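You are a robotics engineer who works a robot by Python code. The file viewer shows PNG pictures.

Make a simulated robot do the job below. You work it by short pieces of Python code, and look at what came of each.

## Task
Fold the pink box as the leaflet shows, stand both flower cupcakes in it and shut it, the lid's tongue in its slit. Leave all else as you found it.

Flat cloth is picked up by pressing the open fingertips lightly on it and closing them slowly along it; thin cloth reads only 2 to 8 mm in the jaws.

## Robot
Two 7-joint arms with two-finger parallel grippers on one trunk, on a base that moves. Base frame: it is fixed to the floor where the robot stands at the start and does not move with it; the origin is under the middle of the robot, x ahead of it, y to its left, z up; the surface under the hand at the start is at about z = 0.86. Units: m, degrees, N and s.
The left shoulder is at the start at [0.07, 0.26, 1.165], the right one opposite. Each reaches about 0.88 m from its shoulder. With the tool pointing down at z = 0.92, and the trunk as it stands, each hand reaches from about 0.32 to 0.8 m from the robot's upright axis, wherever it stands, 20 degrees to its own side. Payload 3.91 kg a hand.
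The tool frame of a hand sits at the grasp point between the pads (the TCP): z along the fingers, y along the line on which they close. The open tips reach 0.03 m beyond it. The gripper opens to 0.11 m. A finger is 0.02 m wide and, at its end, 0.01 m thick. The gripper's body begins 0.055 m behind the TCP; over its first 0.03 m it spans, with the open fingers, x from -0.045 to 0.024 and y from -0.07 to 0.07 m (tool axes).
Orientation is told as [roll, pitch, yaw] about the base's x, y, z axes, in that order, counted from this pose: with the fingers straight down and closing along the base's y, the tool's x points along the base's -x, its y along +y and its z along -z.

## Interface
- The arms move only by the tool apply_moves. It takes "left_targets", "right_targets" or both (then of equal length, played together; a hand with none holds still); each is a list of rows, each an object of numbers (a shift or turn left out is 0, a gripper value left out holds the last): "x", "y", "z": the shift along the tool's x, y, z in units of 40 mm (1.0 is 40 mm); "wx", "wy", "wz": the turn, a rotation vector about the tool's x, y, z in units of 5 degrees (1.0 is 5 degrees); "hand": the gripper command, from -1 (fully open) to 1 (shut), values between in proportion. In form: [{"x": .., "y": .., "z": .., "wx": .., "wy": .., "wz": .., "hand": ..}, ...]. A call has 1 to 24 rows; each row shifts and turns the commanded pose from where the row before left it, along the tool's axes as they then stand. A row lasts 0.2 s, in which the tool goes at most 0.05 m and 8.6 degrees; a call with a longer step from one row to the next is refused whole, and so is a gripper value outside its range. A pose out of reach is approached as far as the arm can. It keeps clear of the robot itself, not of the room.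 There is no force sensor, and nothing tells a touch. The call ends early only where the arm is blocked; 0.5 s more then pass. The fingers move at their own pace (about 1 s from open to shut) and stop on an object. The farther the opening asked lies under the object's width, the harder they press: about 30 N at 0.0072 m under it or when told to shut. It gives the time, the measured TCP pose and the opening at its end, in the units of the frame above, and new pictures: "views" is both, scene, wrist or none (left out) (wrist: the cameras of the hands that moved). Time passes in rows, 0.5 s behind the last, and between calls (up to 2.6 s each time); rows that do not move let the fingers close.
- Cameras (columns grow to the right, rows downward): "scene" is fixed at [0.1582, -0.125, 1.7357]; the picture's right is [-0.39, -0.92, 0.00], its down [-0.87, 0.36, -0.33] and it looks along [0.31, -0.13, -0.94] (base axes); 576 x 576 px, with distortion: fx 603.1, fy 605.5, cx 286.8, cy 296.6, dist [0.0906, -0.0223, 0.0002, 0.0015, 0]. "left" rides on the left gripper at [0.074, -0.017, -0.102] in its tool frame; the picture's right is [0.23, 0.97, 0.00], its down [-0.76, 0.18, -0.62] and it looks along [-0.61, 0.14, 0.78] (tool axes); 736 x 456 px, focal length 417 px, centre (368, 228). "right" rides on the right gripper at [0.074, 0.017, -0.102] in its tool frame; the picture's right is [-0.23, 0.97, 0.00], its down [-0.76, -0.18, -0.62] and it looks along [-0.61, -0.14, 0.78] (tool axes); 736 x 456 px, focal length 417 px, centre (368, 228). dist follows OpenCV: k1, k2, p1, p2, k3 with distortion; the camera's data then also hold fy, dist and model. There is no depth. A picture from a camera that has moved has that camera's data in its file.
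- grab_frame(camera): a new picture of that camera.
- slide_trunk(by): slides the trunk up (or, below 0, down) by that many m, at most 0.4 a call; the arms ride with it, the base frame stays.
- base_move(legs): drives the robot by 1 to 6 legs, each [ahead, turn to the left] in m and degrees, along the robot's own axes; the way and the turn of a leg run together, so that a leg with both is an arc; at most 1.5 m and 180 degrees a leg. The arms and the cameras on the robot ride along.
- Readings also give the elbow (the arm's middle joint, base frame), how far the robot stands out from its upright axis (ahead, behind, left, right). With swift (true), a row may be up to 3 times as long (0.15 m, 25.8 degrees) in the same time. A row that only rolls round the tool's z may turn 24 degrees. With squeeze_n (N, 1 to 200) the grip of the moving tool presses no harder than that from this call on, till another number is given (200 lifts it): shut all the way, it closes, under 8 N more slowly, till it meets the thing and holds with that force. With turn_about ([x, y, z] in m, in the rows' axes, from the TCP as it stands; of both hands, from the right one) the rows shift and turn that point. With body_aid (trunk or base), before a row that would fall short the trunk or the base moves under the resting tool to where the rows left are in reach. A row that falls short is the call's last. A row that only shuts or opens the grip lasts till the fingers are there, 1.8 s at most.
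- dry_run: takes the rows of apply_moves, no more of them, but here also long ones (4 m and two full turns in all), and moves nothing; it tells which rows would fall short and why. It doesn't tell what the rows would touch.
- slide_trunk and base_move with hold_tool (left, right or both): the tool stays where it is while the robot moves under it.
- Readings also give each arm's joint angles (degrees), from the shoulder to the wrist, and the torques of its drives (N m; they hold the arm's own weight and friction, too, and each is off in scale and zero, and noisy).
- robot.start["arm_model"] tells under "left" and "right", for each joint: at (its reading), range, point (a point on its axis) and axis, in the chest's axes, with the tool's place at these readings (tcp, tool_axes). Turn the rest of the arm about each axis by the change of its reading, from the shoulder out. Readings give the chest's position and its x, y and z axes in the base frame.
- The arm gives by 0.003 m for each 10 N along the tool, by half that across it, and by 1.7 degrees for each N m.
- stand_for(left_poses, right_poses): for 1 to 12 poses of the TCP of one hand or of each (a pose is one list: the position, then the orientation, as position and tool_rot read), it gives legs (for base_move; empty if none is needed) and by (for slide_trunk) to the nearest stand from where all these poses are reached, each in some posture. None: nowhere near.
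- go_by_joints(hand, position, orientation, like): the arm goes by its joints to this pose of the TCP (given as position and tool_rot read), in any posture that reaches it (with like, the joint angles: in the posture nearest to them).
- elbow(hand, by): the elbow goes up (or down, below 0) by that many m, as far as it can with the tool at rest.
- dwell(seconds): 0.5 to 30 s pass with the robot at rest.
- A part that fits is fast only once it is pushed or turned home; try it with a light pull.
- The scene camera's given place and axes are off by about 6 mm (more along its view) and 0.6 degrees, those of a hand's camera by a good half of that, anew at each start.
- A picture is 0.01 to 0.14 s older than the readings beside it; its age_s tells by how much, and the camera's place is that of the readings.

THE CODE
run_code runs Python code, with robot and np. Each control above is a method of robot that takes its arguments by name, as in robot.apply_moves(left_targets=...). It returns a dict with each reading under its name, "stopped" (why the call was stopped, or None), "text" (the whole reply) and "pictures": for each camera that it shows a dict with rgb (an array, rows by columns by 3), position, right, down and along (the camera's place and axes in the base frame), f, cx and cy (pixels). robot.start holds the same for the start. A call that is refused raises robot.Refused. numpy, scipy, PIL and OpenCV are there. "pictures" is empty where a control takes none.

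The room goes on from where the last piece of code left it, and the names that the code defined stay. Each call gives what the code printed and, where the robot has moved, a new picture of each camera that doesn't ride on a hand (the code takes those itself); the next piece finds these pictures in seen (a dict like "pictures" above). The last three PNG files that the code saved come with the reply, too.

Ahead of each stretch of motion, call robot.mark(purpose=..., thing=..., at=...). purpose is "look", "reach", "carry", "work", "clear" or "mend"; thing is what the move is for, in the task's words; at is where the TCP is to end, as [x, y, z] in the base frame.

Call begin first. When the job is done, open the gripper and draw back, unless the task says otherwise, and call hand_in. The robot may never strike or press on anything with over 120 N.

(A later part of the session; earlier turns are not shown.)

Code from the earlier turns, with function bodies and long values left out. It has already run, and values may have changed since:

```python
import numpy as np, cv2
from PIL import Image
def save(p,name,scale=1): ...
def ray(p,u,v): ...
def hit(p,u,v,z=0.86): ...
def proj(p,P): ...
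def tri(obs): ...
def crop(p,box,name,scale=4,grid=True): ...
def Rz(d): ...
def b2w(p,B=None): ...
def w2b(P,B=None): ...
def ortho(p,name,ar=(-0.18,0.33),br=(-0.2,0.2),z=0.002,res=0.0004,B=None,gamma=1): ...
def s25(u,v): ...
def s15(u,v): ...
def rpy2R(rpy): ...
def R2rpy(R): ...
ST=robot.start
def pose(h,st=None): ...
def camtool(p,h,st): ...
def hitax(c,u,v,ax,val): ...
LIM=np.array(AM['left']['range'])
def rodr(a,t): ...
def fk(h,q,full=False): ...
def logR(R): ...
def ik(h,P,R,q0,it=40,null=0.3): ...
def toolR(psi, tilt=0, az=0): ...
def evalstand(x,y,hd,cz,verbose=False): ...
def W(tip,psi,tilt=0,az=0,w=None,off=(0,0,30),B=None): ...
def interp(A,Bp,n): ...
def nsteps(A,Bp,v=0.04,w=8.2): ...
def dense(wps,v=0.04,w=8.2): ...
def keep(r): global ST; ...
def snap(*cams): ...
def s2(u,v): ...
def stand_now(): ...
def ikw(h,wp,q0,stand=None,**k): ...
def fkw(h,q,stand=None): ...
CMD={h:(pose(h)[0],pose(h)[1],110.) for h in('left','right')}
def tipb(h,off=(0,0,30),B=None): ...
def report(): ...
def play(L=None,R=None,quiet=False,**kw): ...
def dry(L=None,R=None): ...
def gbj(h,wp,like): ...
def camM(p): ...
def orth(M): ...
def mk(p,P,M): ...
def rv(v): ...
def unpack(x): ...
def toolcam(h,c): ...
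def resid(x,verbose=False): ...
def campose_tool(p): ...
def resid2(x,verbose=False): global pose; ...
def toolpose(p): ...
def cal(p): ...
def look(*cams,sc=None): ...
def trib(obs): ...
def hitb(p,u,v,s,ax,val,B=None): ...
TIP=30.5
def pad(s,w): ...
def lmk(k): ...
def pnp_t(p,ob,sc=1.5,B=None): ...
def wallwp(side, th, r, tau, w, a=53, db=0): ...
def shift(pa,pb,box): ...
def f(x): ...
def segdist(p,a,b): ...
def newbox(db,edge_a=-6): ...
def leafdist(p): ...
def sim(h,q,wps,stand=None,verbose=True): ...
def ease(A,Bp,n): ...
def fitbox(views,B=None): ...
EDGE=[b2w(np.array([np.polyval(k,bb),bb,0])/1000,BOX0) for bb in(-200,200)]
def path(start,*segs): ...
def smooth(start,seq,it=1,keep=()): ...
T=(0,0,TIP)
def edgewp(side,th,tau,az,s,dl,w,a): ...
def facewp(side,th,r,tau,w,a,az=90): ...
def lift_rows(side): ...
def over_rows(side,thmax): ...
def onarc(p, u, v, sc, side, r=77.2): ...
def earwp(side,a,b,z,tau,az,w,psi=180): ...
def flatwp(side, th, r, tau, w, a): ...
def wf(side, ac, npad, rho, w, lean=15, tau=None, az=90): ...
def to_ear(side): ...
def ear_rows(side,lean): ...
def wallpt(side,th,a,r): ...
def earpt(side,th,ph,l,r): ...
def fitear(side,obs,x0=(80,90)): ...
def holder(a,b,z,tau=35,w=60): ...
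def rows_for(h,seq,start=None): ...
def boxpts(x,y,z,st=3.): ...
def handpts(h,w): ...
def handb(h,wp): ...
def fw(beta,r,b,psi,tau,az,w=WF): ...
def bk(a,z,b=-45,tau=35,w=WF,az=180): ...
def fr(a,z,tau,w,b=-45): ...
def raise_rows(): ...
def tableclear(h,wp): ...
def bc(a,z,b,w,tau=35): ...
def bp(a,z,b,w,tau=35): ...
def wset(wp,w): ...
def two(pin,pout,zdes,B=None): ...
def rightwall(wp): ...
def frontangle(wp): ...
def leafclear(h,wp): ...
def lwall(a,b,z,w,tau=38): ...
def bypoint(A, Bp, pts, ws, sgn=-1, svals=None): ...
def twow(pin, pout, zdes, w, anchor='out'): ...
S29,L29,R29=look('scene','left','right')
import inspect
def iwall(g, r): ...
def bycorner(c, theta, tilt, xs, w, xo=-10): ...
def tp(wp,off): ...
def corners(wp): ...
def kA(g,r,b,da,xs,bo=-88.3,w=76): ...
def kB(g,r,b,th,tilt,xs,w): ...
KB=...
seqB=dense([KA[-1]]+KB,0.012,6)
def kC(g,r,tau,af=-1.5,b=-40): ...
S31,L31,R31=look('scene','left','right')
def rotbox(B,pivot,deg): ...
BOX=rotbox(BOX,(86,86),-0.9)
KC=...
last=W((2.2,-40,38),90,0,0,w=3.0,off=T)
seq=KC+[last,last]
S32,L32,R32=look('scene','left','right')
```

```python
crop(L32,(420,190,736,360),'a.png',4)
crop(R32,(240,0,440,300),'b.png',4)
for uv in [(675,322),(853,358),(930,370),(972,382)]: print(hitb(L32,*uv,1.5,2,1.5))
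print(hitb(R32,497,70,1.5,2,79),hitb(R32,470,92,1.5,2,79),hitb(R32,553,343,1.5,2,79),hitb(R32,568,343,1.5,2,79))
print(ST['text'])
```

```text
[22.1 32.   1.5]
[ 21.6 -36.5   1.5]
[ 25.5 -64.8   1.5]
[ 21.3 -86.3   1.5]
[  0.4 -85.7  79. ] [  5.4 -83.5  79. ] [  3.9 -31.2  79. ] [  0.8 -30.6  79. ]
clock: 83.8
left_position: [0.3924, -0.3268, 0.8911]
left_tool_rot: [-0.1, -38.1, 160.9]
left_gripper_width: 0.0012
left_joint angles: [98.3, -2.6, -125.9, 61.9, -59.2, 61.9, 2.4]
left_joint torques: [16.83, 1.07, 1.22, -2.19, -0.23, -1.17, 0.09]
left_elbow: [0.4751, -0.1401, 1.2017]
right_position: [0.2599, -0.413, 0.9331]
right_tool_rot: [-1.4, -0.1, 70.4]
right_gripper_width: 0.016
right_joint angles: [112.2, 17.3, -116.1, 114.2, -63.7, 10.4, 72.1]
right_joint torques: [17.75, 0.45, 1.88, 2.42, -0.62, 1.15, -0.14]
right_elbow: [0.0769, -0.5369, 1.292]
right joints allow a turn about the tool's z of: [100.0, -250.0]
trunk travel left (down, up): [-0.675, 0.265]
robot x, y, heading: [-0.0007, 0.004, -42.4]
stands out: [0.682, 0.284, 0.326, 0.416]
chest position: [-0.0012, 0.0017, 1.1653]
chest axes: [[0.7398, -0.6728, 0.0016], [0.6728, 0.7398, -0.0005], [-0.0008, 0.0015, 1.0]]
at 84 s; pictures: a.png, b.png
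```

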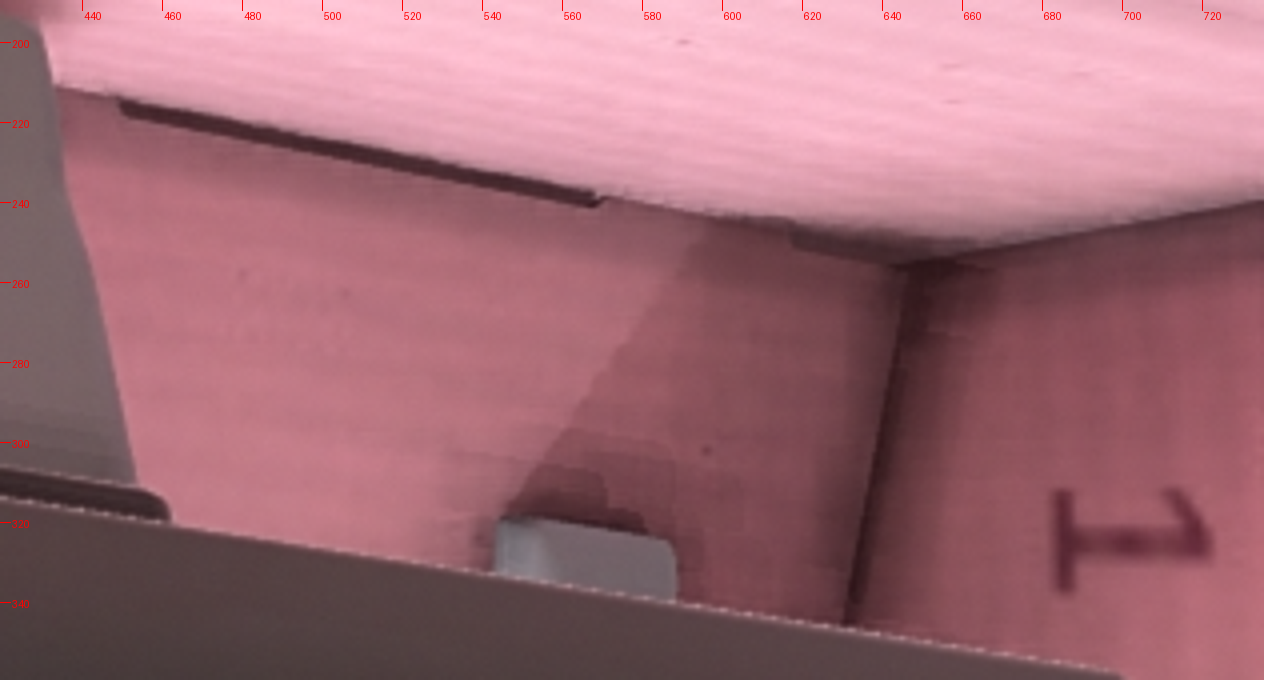

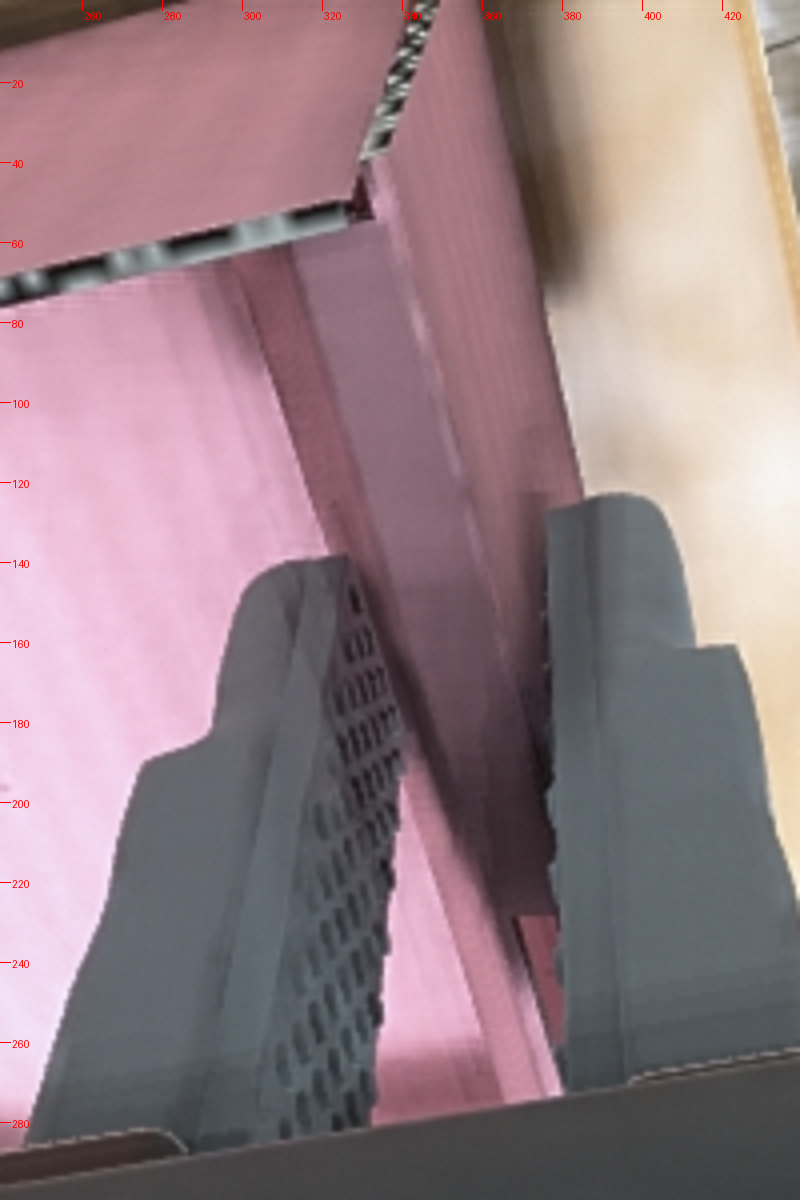

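```python
def vert(a,b,z,w,psi=90): return W((a,b,z),psi,0,0,w=w,off=T)
seq=[vert(8,-40,43,21),vert(10.5,-41,33,25),vert(11.8,-43,19,28.5),vert(11.8,-45,9,28.5),vert(11.3,-45,6.5,25),vert(9.5,-45,6.5,19),vert(8,-45,6.5,14),vert(8,-45,6.5,14)]
robot.mark(purpose='work',thing='inner wall and its tabs',at=[float(v) for v in vert(2.4,-45,6.5,0)[0]])
play(None,seq)
w=ST['right_gripper_width']*1000
if w<20:
    play(None,[vert(5.5,-45,6.5,9),vert(3.5,-45,6.5,4),vert(2.8,-45,6.5,0),vert(2.8,-45,6.5,0)])
S33,L33,R33=look('scene','left','right')
```

```text
left tip [84.1 85.8  8.6] err [0.9 0.  4.6] [0.1 0.1 0.1] w 1.2 q [  98   -2 -126   62  -59   62    3] tq [17.4 -0.2  2.7 -1.7  0.1 -0.7 -0. ] elb [ 0.48 -0.14  1.2 ]
right tip [  9.1 -45.5  10.2] err [ 1.2 -0.4  3.2] [-0.3  0.1  0. ] w 16.5 q [ 109   16 -119  111  -62    9   70] tq [25.4 -1.8  5.8 -1.9  1.  -0.3  0.2] elb [ 0.09 -0.54  1.27]
clock 86.1 chest z 1.1636
left tip [84.5 86.1  8.6] err [1.3 0.4 4.6] [0.2 0.1 0.3] w 1.2 q [  98   -2 -125   62  -59   62    3] tq [16.8 -0.8  2.6 -2.1  0.4 -0.8 -0.1] elb [ 0.48 -0.14  1.2 ]
right tip [  5.  -44.3  11.2] err [2.1 0.9 4.2] [-0.3 -0.1  0.5] w 7.0 q [ 109   17 -119  112  -62    8   70] tq [24.9 -2.1  5.8 -0.   0.8  0.4  0.2] elb [ 0.08 -0.54  1.27]
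clock 87.0 chest z 1.1635
at 87 s; pictures: scene, a.png, b.png, c.png
```

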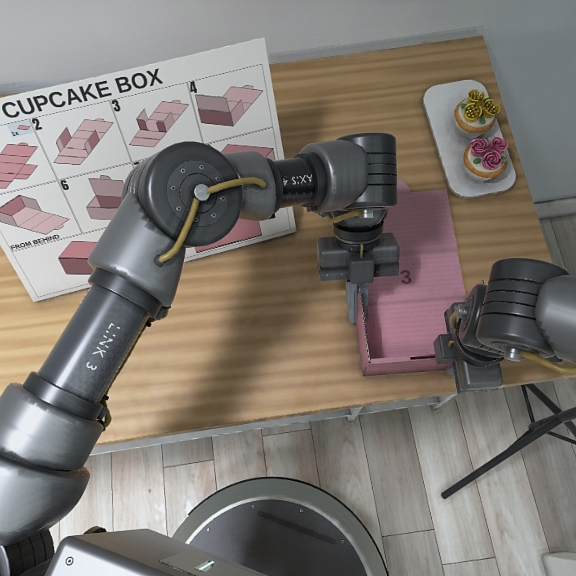

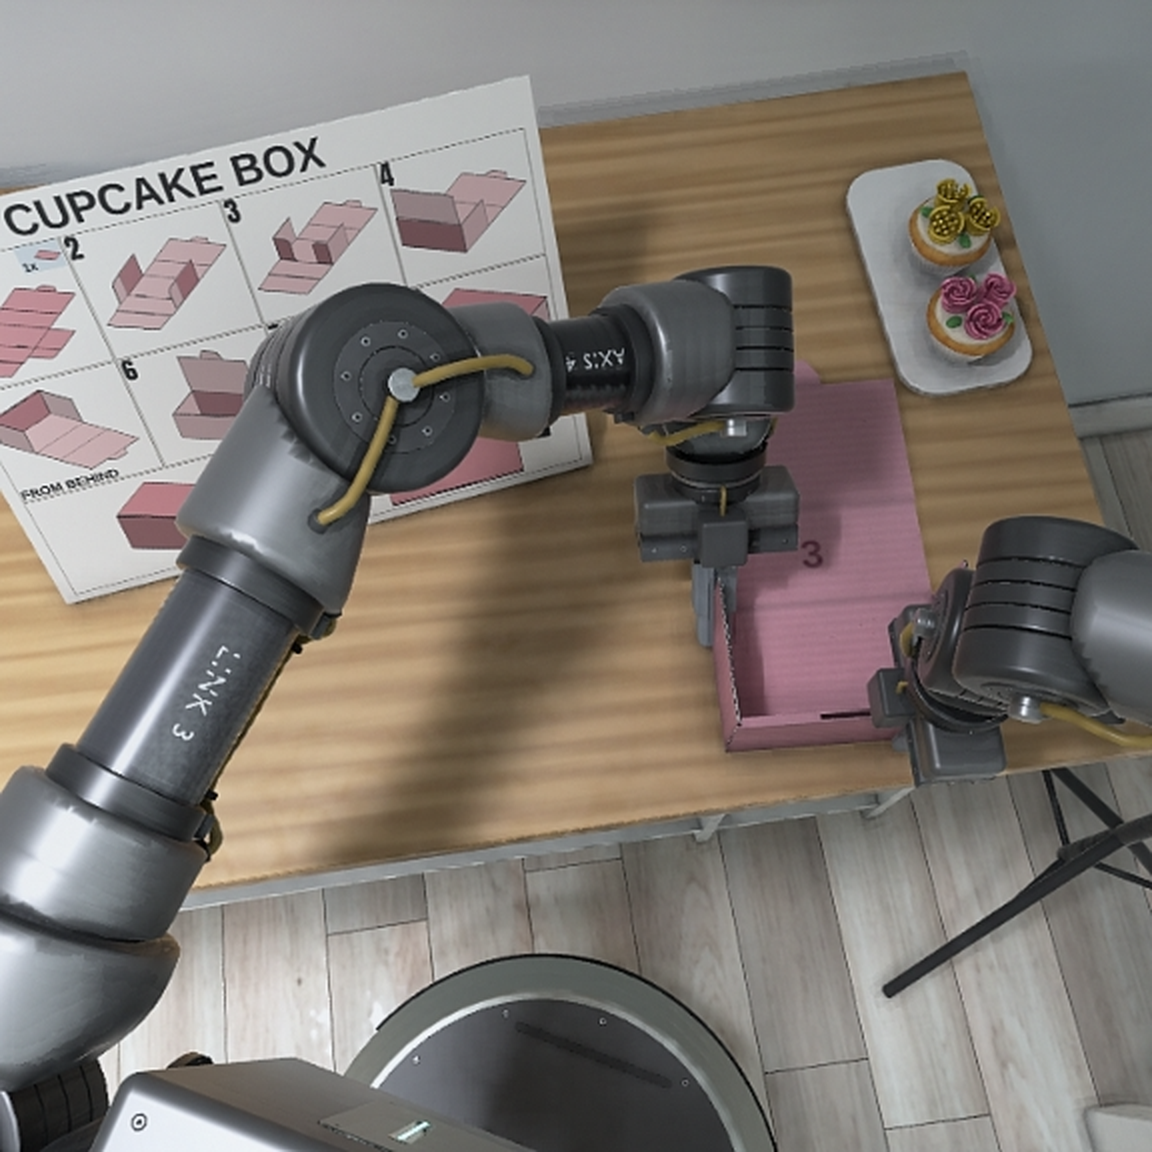

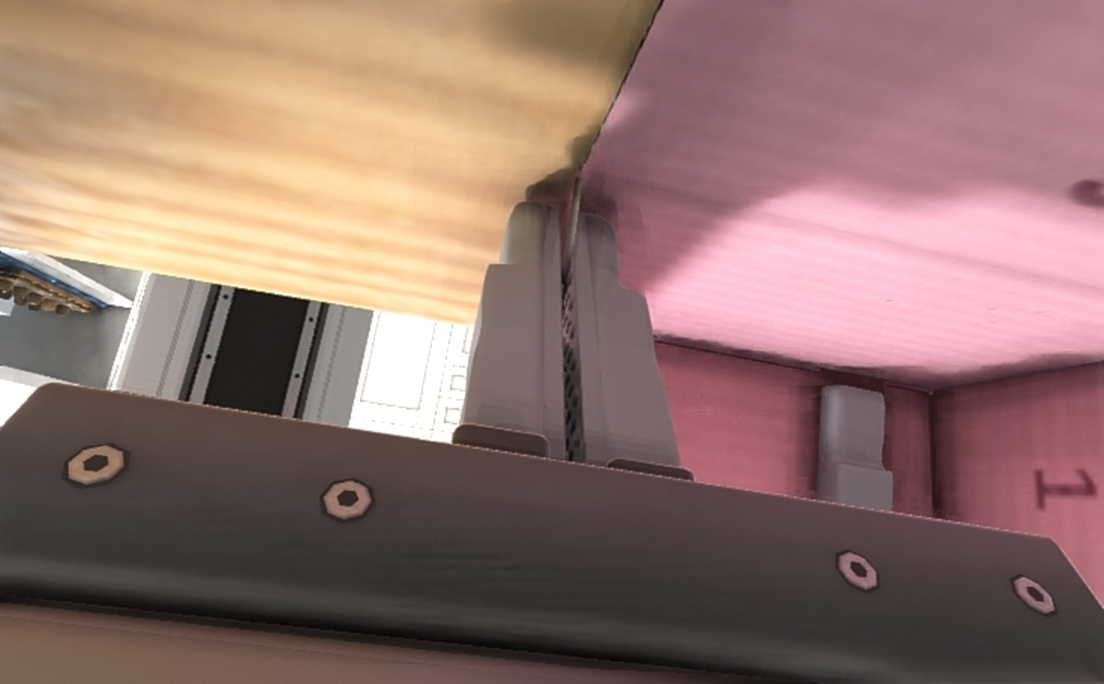

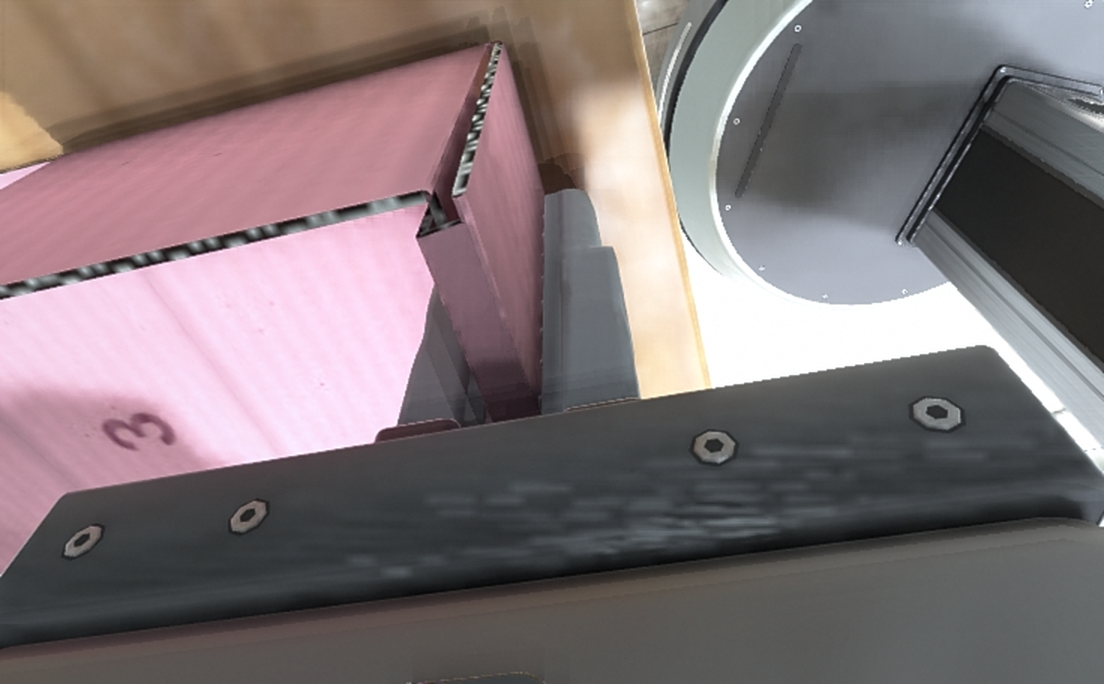

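```python
crop(L33,(420,200,660,290),'a.png',6)
crop(R33,(240,20,420,300),'b.png',4)
for uv in [(657,336),(815,368),(890,383),(930,391)]: print(hitb(L33,*uv,1.5,2,1.5))
print(ST['text'])
```

```text
[ 3.8 30.   1.5]
[  3.3 -35.9   1.5]
[  3.3 -69.3   1.5]
[  3.3 -87.7   1.5]
clock: 87.0
left_position: [0.3932, -0.3265, 0.8911]
left_tool_rot: [-0.2, -38.1, 161.6]
left_gripper_width: 0.0012
left_joint angles: [98.4, -2.1, -125.3, 62.4, -59.4, 61.5, 2.9]
left_joint torques: [16.81, -0.81, 2.57, -2.09, 0.43, -0.79, -0.12]
left_elbow: [0.4807, -0.1374, 1.203]
right_position: [0.2571, -0.4167, 0.9001]
right_tool_rot: [-0.1, 0.3, 71.0]
right_gripper_width: 0.007
right_joint angles: [108.8, 16.7, -118.9, 112.5, -62.2, 8.0, 69.9]
right_joint torques: [24.93, -2.09, 5.84, -0.03, 0.8, 0.38, 0.23]
right_elbow: [0.0814, -0.5392, 1.2686]
right joints allow a turn about the tool's z of: [100.0, -250.0]
trunk travel left (down, up): [-0.675, 0.265]
robot x, y, heading: [-0.0007, 0.004, -42.4]
stands out: [0.682, 0.284, 0.327, 0.414]
chest position: [-0.0001, -0.0004, 1.1635]
chest axes: [[0.74, -0.6726, 0.0013], [0.6726, 0.74, -0.0001], [-0.0009, 0.001, 1.0]]
at 87 s; pictures: a.png, b.png
```

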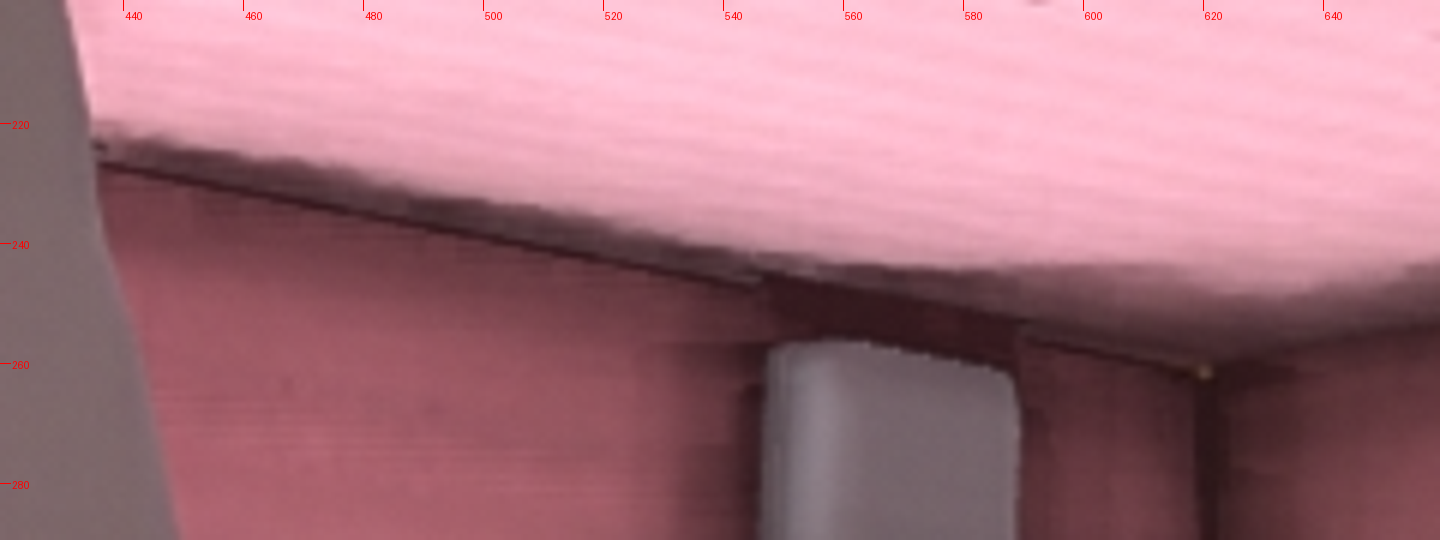

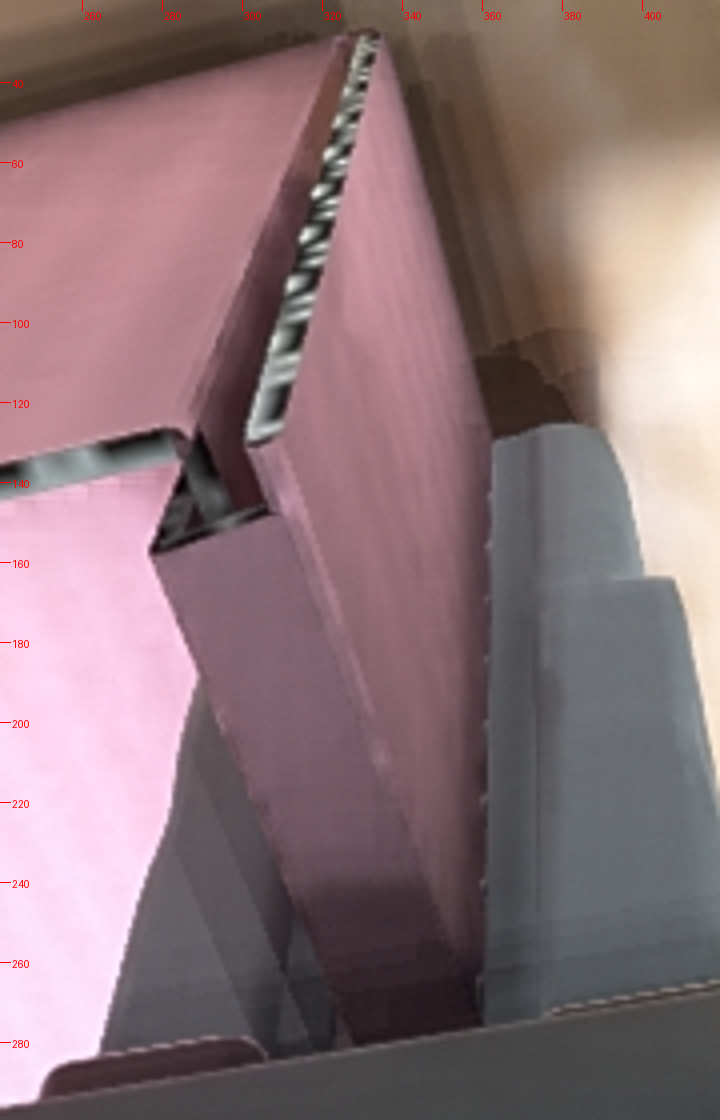

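```python
BOX=rotbox(BOX,(86,86),0.9)
c=tipb('right',T) if False else None
a0=2.6;b0=-42.5
robot.mark(purpose='work',thing='top of the inner wall',at=[float(v) for v in vert(a0,b0,8,0)[0]])
print(np.round(tp(CMD['right'],T),1))
P=tp(CMD['right'],T);a0=P[0]+0.8;b0=P[1]
def vertold(a,b,z,w): return (b2w(np.array([a,b,z])/1000)-CMD['right'][1]@np.array(T)/1000,CMD['right'][1],w)
play(None,[vertold(a0,b0,3.5,0),vertold(a0,b0,1.5,0),vertold(a0,b0,1.5,0)])
L34=cal(snap('left'))
play(None,[vertold(a0,b0,7,0),vertold(a0+1,b0,12,12),vertold(a0+4,b0,14,20)])
S35,L35,R35=look('scene','left','right')
crop(L35,(420,200,660,290),'a.png',6)
```

```text
[  0.8 -43.7   6.5]
left tip [84.5 86.1  8.7] err [1.3 0.4 4.7] [0.1 0.1 0.4] w 1.2 q [  98   -2 -126   62  -59   62    3] tq [16.6 -1.3  3.4 -0.9  0.2 -0.1 -0.2] elb [ 0.48 -0.14  1.2 ]
right tip [  3.2 -43.8   9.2] err [ 1.5 -0.   7.2] [-0.2 -0.2  0.5] w 7.2 q [ 109   17 -119  112  -62    8   70] tq [19.5 -0.9  3.7 -0.6  0.8 -0.2  0.2] elb [ 0.08 -0.54  1.27]
clock 87.7 chest z 1.1648
left tip [84.4 86.   8.6] err [1.2 0.2 4.6] [0.1 0.1 0.4] w 1.2 q [  98   -2 -125   62  -59   62    3] tq [16.8 -0.8  2.9 -1.3  0.3 -1.  -0.1] elb [ 0.48 -0.14  1.2 ]
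right tip [  6.2 -42.3  14.6] err [0.6 1.5 0.1] [-0.3 -0.1  0. ] w 20.1 q [ 109   17 -118  112  -62    9   70] tq [31.1 -0.3  6.3 -1.5 -0.   0.  -0.1] elb [ 0.08 -0.54  1.27]
clock 88.7 chest z 1.1645
at 89 s; pictures: scene, b.png, c.png, a.png
```

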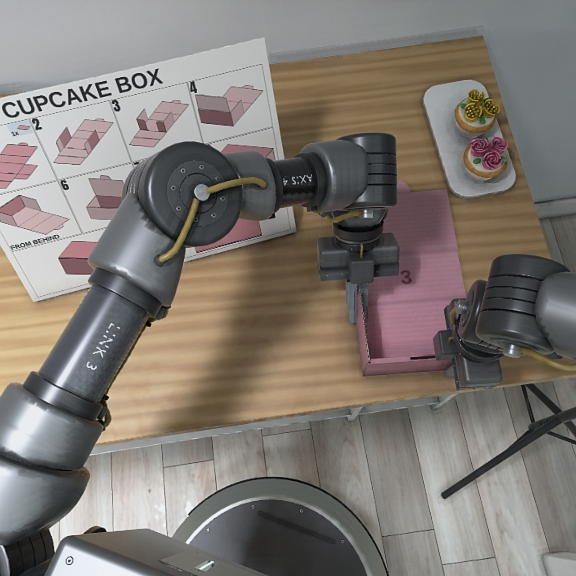

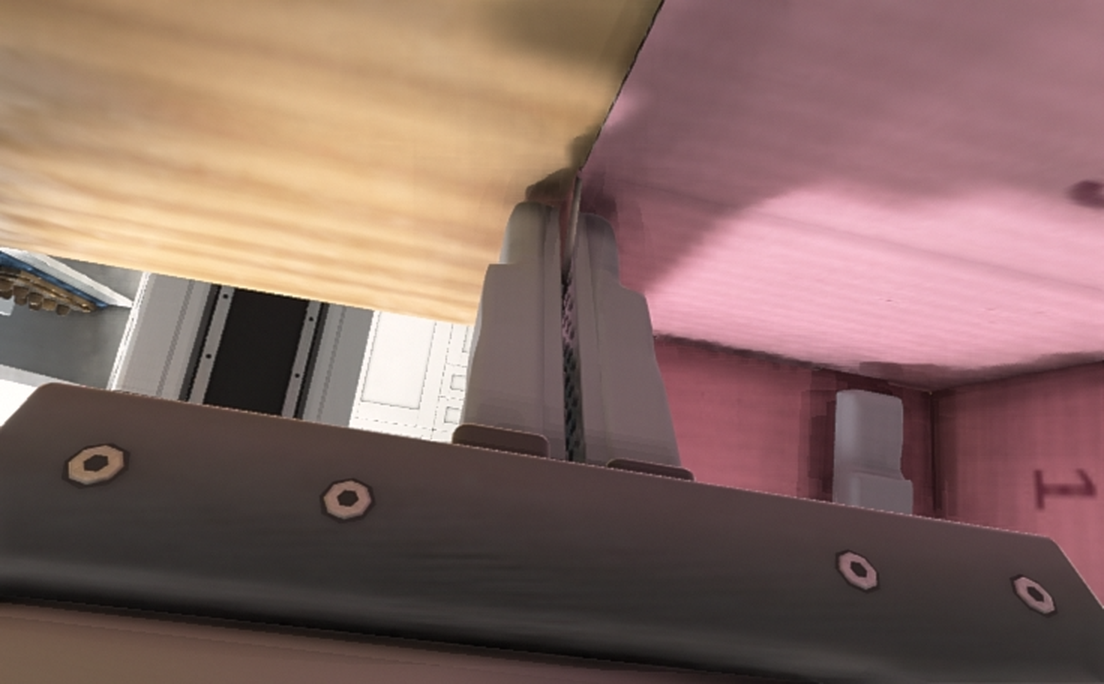

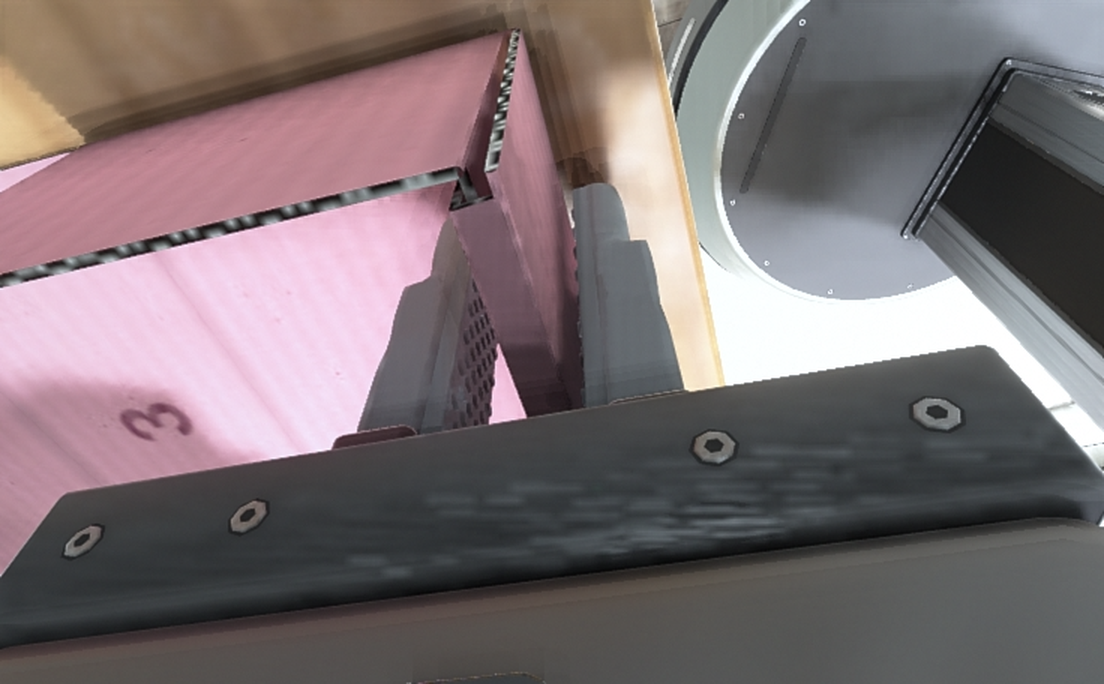

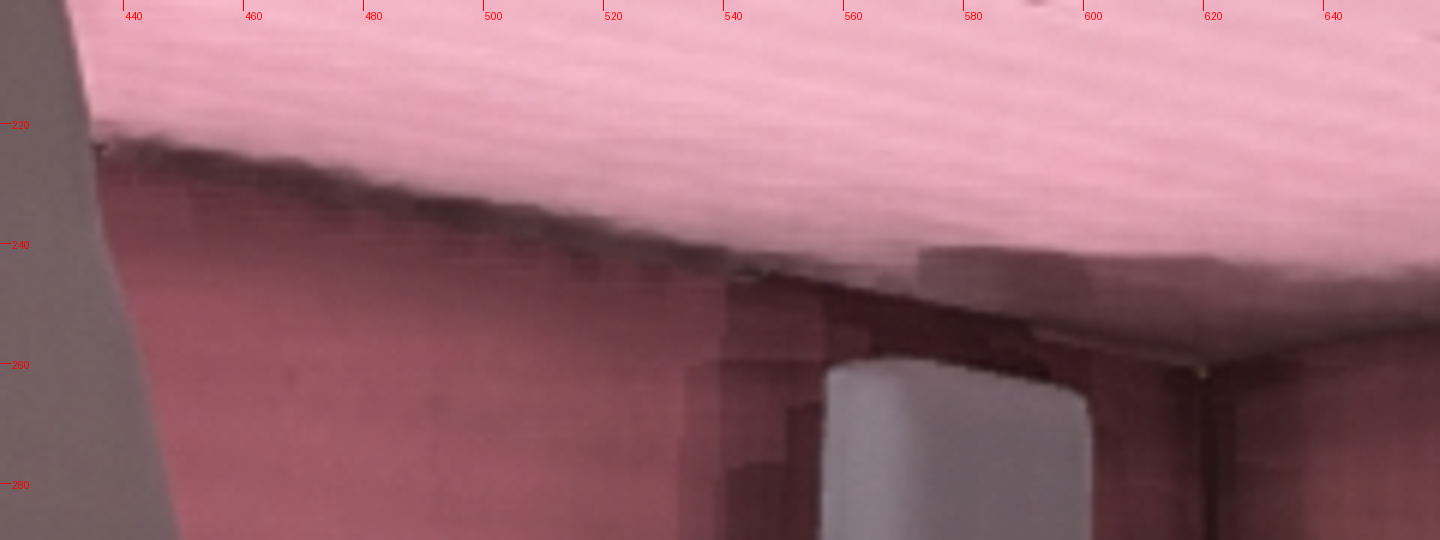

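```python
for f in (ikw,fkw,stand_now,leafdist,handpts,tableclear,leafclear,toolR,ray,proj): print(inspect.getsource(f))
qL=ST['left_joint angles'];qR=ST['right_joint angles']
P,R,pts=fkw('left',qL,stand_now());print(np.round(pts,3),np.round(P,3),np.round(np.linalg.norm(np.diff(pts,axis=0),axis=1),3));print(LIM)
crop(S35,(410,60,540,220),'a.png',7)
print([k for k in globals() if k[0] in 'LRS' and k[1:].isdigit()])
print(np.round(EDGE,3))
```

```text
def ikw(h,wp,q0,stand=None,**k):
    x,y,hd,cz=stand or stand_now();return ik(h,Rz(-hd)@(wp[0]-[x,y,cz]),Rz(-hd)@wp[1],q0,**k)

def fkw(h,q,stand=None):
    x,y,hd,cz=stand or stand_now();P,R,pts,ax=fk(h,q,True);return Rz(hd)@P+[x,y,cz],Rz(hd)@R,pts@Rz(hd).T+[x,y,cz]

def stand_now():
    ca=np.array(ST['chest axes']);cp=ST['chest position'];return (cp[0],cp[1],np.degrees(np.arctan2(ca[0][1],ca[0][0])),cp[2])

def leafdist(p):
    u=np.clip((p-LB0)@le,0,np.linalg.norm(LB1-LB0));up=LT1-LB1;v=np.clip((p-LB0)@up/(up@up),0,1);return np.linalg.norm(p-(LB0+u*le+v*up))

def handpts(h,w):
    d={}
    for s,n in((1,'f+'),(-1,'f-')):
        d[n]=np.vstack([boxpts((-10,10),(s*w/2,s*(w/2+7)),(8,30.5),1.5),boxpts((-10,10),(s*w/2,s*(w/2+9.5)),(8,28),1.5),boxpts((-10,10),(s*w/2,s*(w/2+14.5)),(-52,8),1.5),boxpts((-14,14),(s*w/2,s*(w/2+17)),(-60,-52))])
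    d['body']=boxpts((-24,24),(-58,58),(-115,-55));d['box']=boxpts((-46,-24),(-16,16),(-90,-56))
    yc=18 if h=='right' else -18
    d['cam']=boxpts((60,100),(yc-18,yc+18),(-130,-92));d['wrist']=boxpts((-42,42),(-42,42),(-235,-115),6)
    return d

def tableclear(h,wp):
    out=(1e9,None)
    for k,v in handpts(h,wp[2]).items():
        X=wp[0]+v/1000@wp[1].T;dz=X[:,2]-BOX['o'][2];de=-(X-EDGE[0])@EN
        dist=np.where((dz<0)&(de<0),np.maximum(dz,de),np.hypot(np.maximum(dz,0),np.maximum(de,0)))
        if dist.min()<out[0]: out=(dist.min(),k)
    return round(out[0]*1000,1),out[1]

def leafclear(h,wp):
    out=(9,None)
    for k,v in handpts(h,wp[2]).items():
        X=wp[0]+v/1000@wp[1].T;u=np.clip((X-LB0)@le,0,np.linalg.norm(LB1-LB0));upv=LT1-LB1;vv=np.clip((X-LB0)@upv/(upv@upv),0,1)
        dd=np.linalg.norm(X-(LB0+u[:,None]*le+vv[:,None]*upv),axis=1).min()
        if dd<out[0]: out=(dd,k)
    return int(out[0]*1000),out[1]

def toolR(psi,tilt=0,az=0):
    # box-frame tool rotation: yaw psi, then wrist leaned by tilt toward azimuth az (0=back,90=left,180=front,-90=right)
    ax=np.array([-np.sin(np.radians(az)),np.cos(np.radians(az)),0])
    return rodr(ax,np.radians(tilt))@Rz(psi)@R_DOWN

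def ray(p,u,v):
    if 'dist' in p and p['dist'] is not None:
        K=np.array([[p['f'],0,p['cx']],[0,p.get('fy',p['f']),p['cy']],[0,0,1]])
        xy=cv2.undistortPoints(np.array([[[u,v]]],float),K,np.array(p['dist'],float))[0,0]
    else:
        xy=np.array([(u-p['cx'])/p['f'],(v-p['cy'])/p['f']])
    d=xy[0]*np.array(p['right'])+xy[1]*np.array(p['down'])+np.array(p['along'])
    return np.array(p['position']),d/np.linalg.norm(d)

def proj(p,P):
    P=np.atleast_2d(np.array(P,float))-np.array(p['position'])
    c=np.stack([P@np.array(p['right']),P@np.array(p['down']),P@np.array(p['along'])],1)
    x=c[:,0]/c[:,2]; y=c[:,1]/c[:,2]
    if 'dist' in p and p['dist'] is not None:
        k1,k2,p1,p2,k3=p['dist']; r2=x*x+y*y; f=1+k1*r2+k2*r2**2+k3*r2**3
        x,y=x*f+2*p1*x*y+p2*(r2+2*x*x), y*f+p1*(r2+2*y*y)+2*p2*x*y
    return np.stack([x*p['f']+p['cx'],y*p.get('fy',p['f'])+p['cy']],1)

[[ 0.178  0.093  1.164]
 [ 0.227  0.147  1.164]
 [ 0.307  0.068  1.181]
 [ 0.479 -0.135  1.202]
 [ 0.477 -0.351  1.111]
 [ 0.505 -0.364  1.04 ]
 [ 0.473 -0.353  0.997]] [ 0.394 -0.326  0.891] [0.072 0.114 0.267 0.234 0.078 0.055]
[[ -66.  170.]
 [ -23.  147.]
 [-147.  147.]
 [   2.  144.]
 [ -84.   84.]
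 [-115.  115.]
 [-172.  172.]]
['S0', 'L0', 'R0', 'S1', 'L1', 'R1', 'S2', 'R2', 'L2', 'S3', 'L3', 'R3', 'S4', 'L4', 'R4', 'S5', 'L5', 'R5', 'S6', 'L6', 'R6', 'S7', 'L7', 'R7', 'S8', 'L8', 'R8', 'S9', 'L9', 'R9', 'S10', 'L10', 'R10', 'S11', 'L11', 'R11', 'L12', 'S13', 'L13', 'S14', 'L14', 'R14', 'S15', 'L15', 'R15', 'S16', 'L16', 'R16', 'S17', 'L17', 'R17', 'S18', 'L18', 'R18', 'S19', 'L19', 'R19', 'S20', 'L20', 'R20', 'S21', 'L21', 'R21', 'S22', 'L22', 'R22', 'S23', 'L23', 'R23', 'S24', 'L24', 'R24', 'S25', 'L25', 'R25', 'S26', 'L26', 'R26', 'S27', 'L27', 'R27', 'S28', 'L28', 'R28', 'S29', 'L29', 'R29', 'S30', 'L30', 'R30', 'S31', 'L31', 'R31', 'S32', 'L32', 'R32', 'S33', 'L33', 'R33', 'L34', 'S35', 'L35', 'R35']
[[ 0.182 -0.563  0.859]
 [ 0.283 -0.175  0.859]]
at 89 s; pictures: a.png
```

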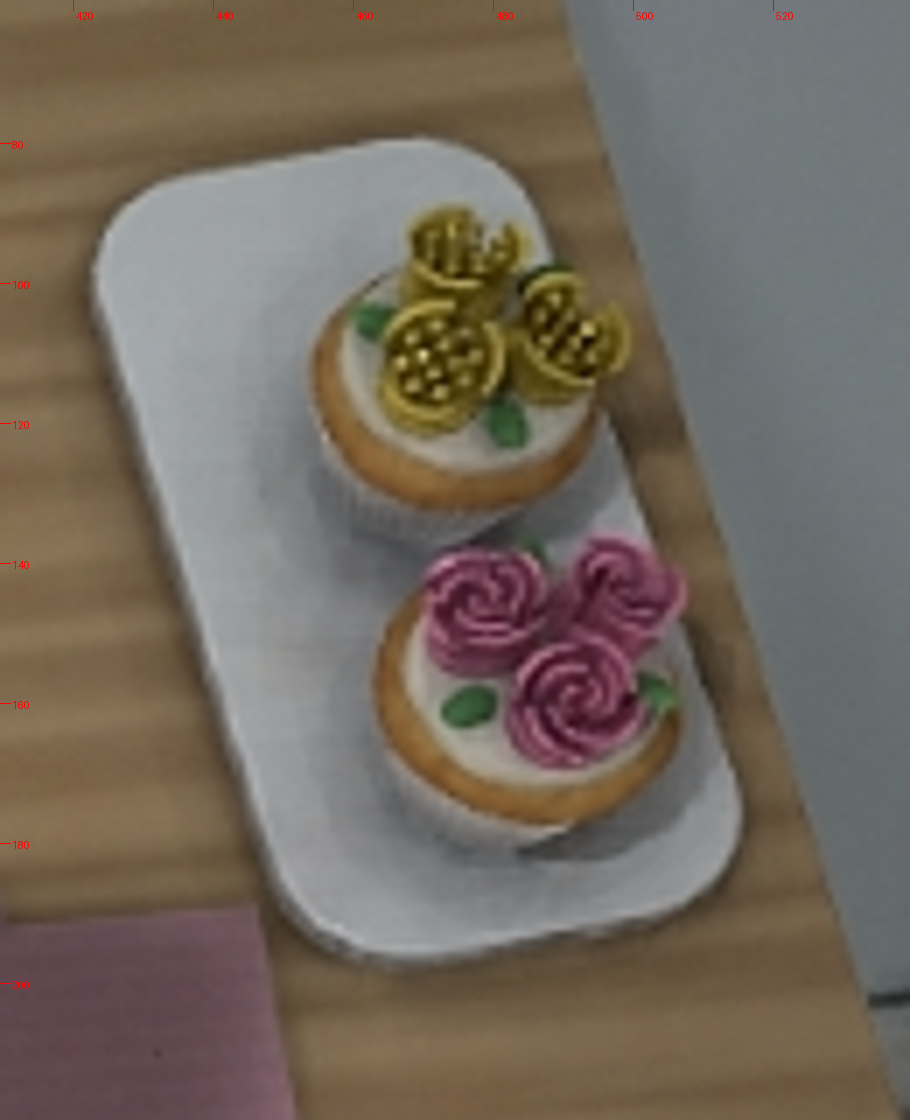

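```python
C0=np.array([0.57,-0.62,0.90]);ims=[]
for k in list(globals()):
    if k[0] in 'LR' and k[1:].isdigit() and isinstance(globals()[k],dict) and 'rgb' in globals()[k]:
        p=globals()[k];d=(C0-p['position'])@np.array(p['along'])
        if d>0:
            u,v=proj(p,C0)[0]
            if -30<u<766 and -30<v<330: print(k,int(u),int(v),round(d,2),np.round(p['position'],2));ims.append((k,u,v))
from PIL import ImageDraw
sheet=Image.new('RGB',(1500,300*((len(ims)+4)//5)))
for i,(k,u,v) in enumerate(ims):
    im=Image.fromarray(np.asarray(globals()[k]['rgb']).astype('uint8')).crop((int(u)-100,int(v)-100,int(u)+100,int(v)+100)).resize((300,300));ImageDraw.Draw(im).text((5,5),k,fill=(255,0,0));sheet.paste(im,(300*(i%5),300*(i//5)))
if ims: sheet.save('a.png')
```

```text
L1 244 315 0.46 [ 0.32 -0.32  1.2 ]
L2 245 315 0.46 [ 0.32 -0.32  1.2 ]
at 89 s; pictures: a.png
```

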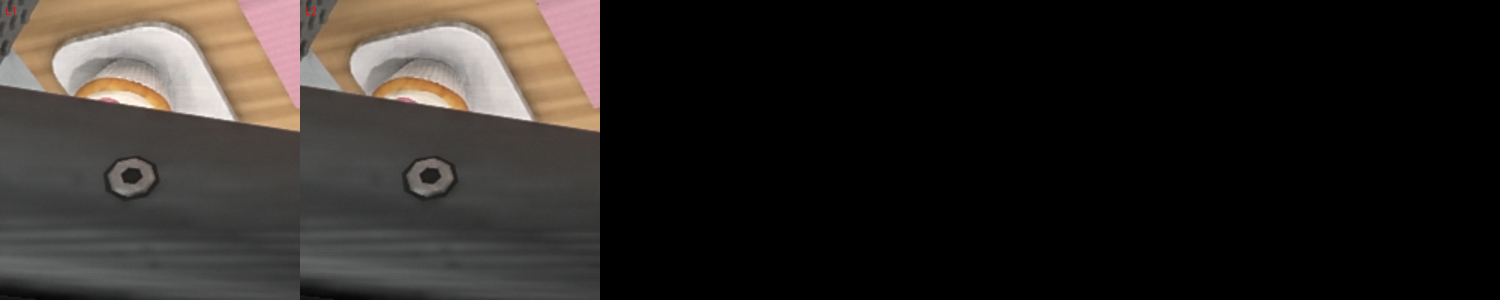

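```python
def hitw(p,u,v,z):
    o,d=ray(p,u,v);return o+d*(z-o[2])/d[2]
for n,uv in (('pink',(485,157)),('yellow',(475,114))):
    c=hitw(S35,*uv,0.902);print(n,np.round(c,3),np.round(np.linalg.norm(hitw(S35,uv[0]-21.5,uv[1]+3,0.902)-hitw(S35,uv[0]+21.5,uv[1]-3,0.902)),3))
CUP={'pink':hitw(S35,485,157,0.902),'yellow':hitw(S35,475,114,0.902)}
LB=80.0;LL=107.4;H1=107.0
def boxT(B,tau=0,lift=0):
    # world pose of the box tipped forward by tau about its front bottom edge
    R=Rz(B['yaw'])@rodr(np.array([0,1.,0]),-np.radians(tau));return (np.array(B['o'])+[0,0,lift/1000],R)
def lidF(beta,phi):
    be,ph=np.radians([beta,phi]);h2=np.array([H1+LB*np.cos(be),0,0.75+LB*np.sin(be)])
    return h2,np.array([np.cos(ph),0,np.sin(ph)]),np.array([-np.sin(ph),0,np.cos(ph)])
def lgrip(BT,beta,phi,w,eta=12,s=90,bt=68,out=0,dn=0):
    h2,e,n=lidF(beta,phi);et=np.radians(eta);bb=np.array([0,1.,0])
    z=-np.cos(et)*bb-np.sin(et)*e;R=np.stack([np.cross(n,z),n,z],1)
    tip=h2+s*e+bt*bb-z*out+dn*n
    return (BT[0]+BT[1]@(tip-z*TIP)/1000,BT[1]@R,w)
def rgrip(BT,w,a=2.9,b=-44,z=15):
    R=toolR(90);return (BT[0]+BT[1]@(np.array([a,b,z])-R[:,2]*TIP)/1000,BT[1]@R,w)
def shiftB(B,da,db,dy=0): return {'o':b2w(np.array([da,db,0])/1000,B),'yaw':B['yaw']+dy}
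print(np.round(tp(rgrip(boxT(BOX,30),0),T),1),np.round(tp(lgrip(boxT(BOX,30),0,0,0),T),1))
qL=ST['left_joint angles'];qR=ST['right_joint angles']
for tau in(25,35):
    BT=boxT(BOX,tau);g=lgrip(BT,0,0,30);pre=lgrip(BT,0,0,30,out=45)
    up=W((140,110,75),180,40,20,w=30,off=T)
    print('tau',tau,tableclear('left',g),leafclear('left',g),leafclear('left',pre))
    q,t=sim('left',qL,[CMD['left'],up,pre,g])
    sim('right',qR,[CMD['right'],rgrip(BT,0)])
    B0=boxT(BOX)
    q,t=sim('left',q,[g,lgrip(B0,90,90,0),lgrip(B0,45,120,0),lgrip(B0,3,135,0),lgrip(B0,35,100,0)])
```

```text
pink [ 0.532 -0.613  0.902] 0.069
yellow [ 0.609 -0.636  0.902] 0.07
[ -5.  -44.   14.4] [239.5  68.  139.1]
tau 25 (np.float64(62.8), 'body') (0, 'cam') (0, 'body')
left 0 err 0.000 margin 25 pole 0.57 leaf 0.10 [ 103   12 -117   68  -58   59    0] elb [ 0.54 -0.06  1.23] wrist(robot) [0.64 0.16 1.1 ]
left 1 err 0.000 margin 29 pole 0.64 leaf 0.00 [ 72  44 -88  84  -4  36 -43] elb [0.6  0.14 1.07] wrist(robot) [0.6  0.32 1.  ]
left 2 err 0.000 margin 59 pole 0.72 leaf 0.00 [ 71  38 -87  82  -4  33 -44] elb [0.59 0.1  1.06] wrist(robot) [0.61 0.28 1.  ]
right 0 err 0.000 margin 10 pole 0.21 leaf 0.38 [ 106   25 -117  134  -61  -28   80] elb [ 0.04 -0.57  1.25] wrist(robot) [ 0.38 -0.18  1.07]
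left 0 err 0.000 margin 19 pole 0.66 leaf 0.03 [ 80  44 -93 124  -5 -15 -99] elb [0.6  0.13 1.11] wrist(robot) [0.44 0.2  1.08]
left 1 err 0.000 margin 19 pole 0.66 leaf 0.11 [  72   44  -93  124    2  -21 -138] elb [0.59 0.14 1.07] wrist(robot) [0.43 0.2  1.03]
left 2 err 0.000 margin 7 pole 0.66 leaf 0.10 [  61   42  -95  118   13  -18 -165] elb [0.58 0.14 1.02] wrist(robot) [0.42 0.2  0.96]
left 3 err 0.000 margin 17 pole 0.67 leaf 0.10 [  73   44  -89  115   -5   -9 -115] elb [0.6  0.14 1.08] wrist(robot) [0.47 0.22 1.04]
tau 35 (np.float64(108.7), 'body') (0, 'wrist') (0, 'cam')
left 0 err 0.000 margin 25 pole 0.57 leaf 0.10 [ 103   12 -117   68  -58   59    0] elb [ 0.54 -0.06  1.23] wrist(robot) [0.64 0.16 1.1 ]
left 1 err 0.000 margin 28 pole 0.64 leaf 0.04 [ 77  47 -89  95  -5  28 -49] elb [0.6  0.15 1.1 ] wrist(robot) [0.57 0.31 1.05]
left 2 err 0.000 margin 50 pole 0.71 leaf 0.05 [ 76  41 -88  92  -6  24 -49] elb [0.6  0.12 1.09] wrist(robot) [0.58 0.27 1.04]
right 0 err 0.000 margin 4 pole 0.21 leaf 0.38 [ 103   25 -119  140  -63  -45   85] elb [ 0.04 -0.57  1.23] wrist(robot) [ 0.35 -0.19  1.05]
left 0 err 0.000 margin 19 pole 0.66 leaf 0.08 [ 79  44 -92 124  -6 -15 -99] elb [0.6  0.13 1.11] wrist(robot) [0.44 0.2  1.08]
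left 1 err 0.000 margin 19 pole 0.66 leaf 0.11 [  72   44  -93  124    2  -21 -138] elb [0.59 0.14 1.07] wrist(robot) [0.43 0.2  1.03]
left 2 err 0.000 margin 7 pole 0.66 leaf 0.10 [  61   42  -95  118   13  -18 -165] elb [0.58 0.14 1.02] wrist(robot) [0.42 0.2  0.96]
left 3 err 0.000 margin 17 pole 0.67 leaf 0.10 [  73   44  -89  115   -5   -9 -115] elb [0.6  0.14 1.08] wrist(robot) [0.47 0.22 1.04]
at 89 s; pictures: none, as the robot has not moved
```

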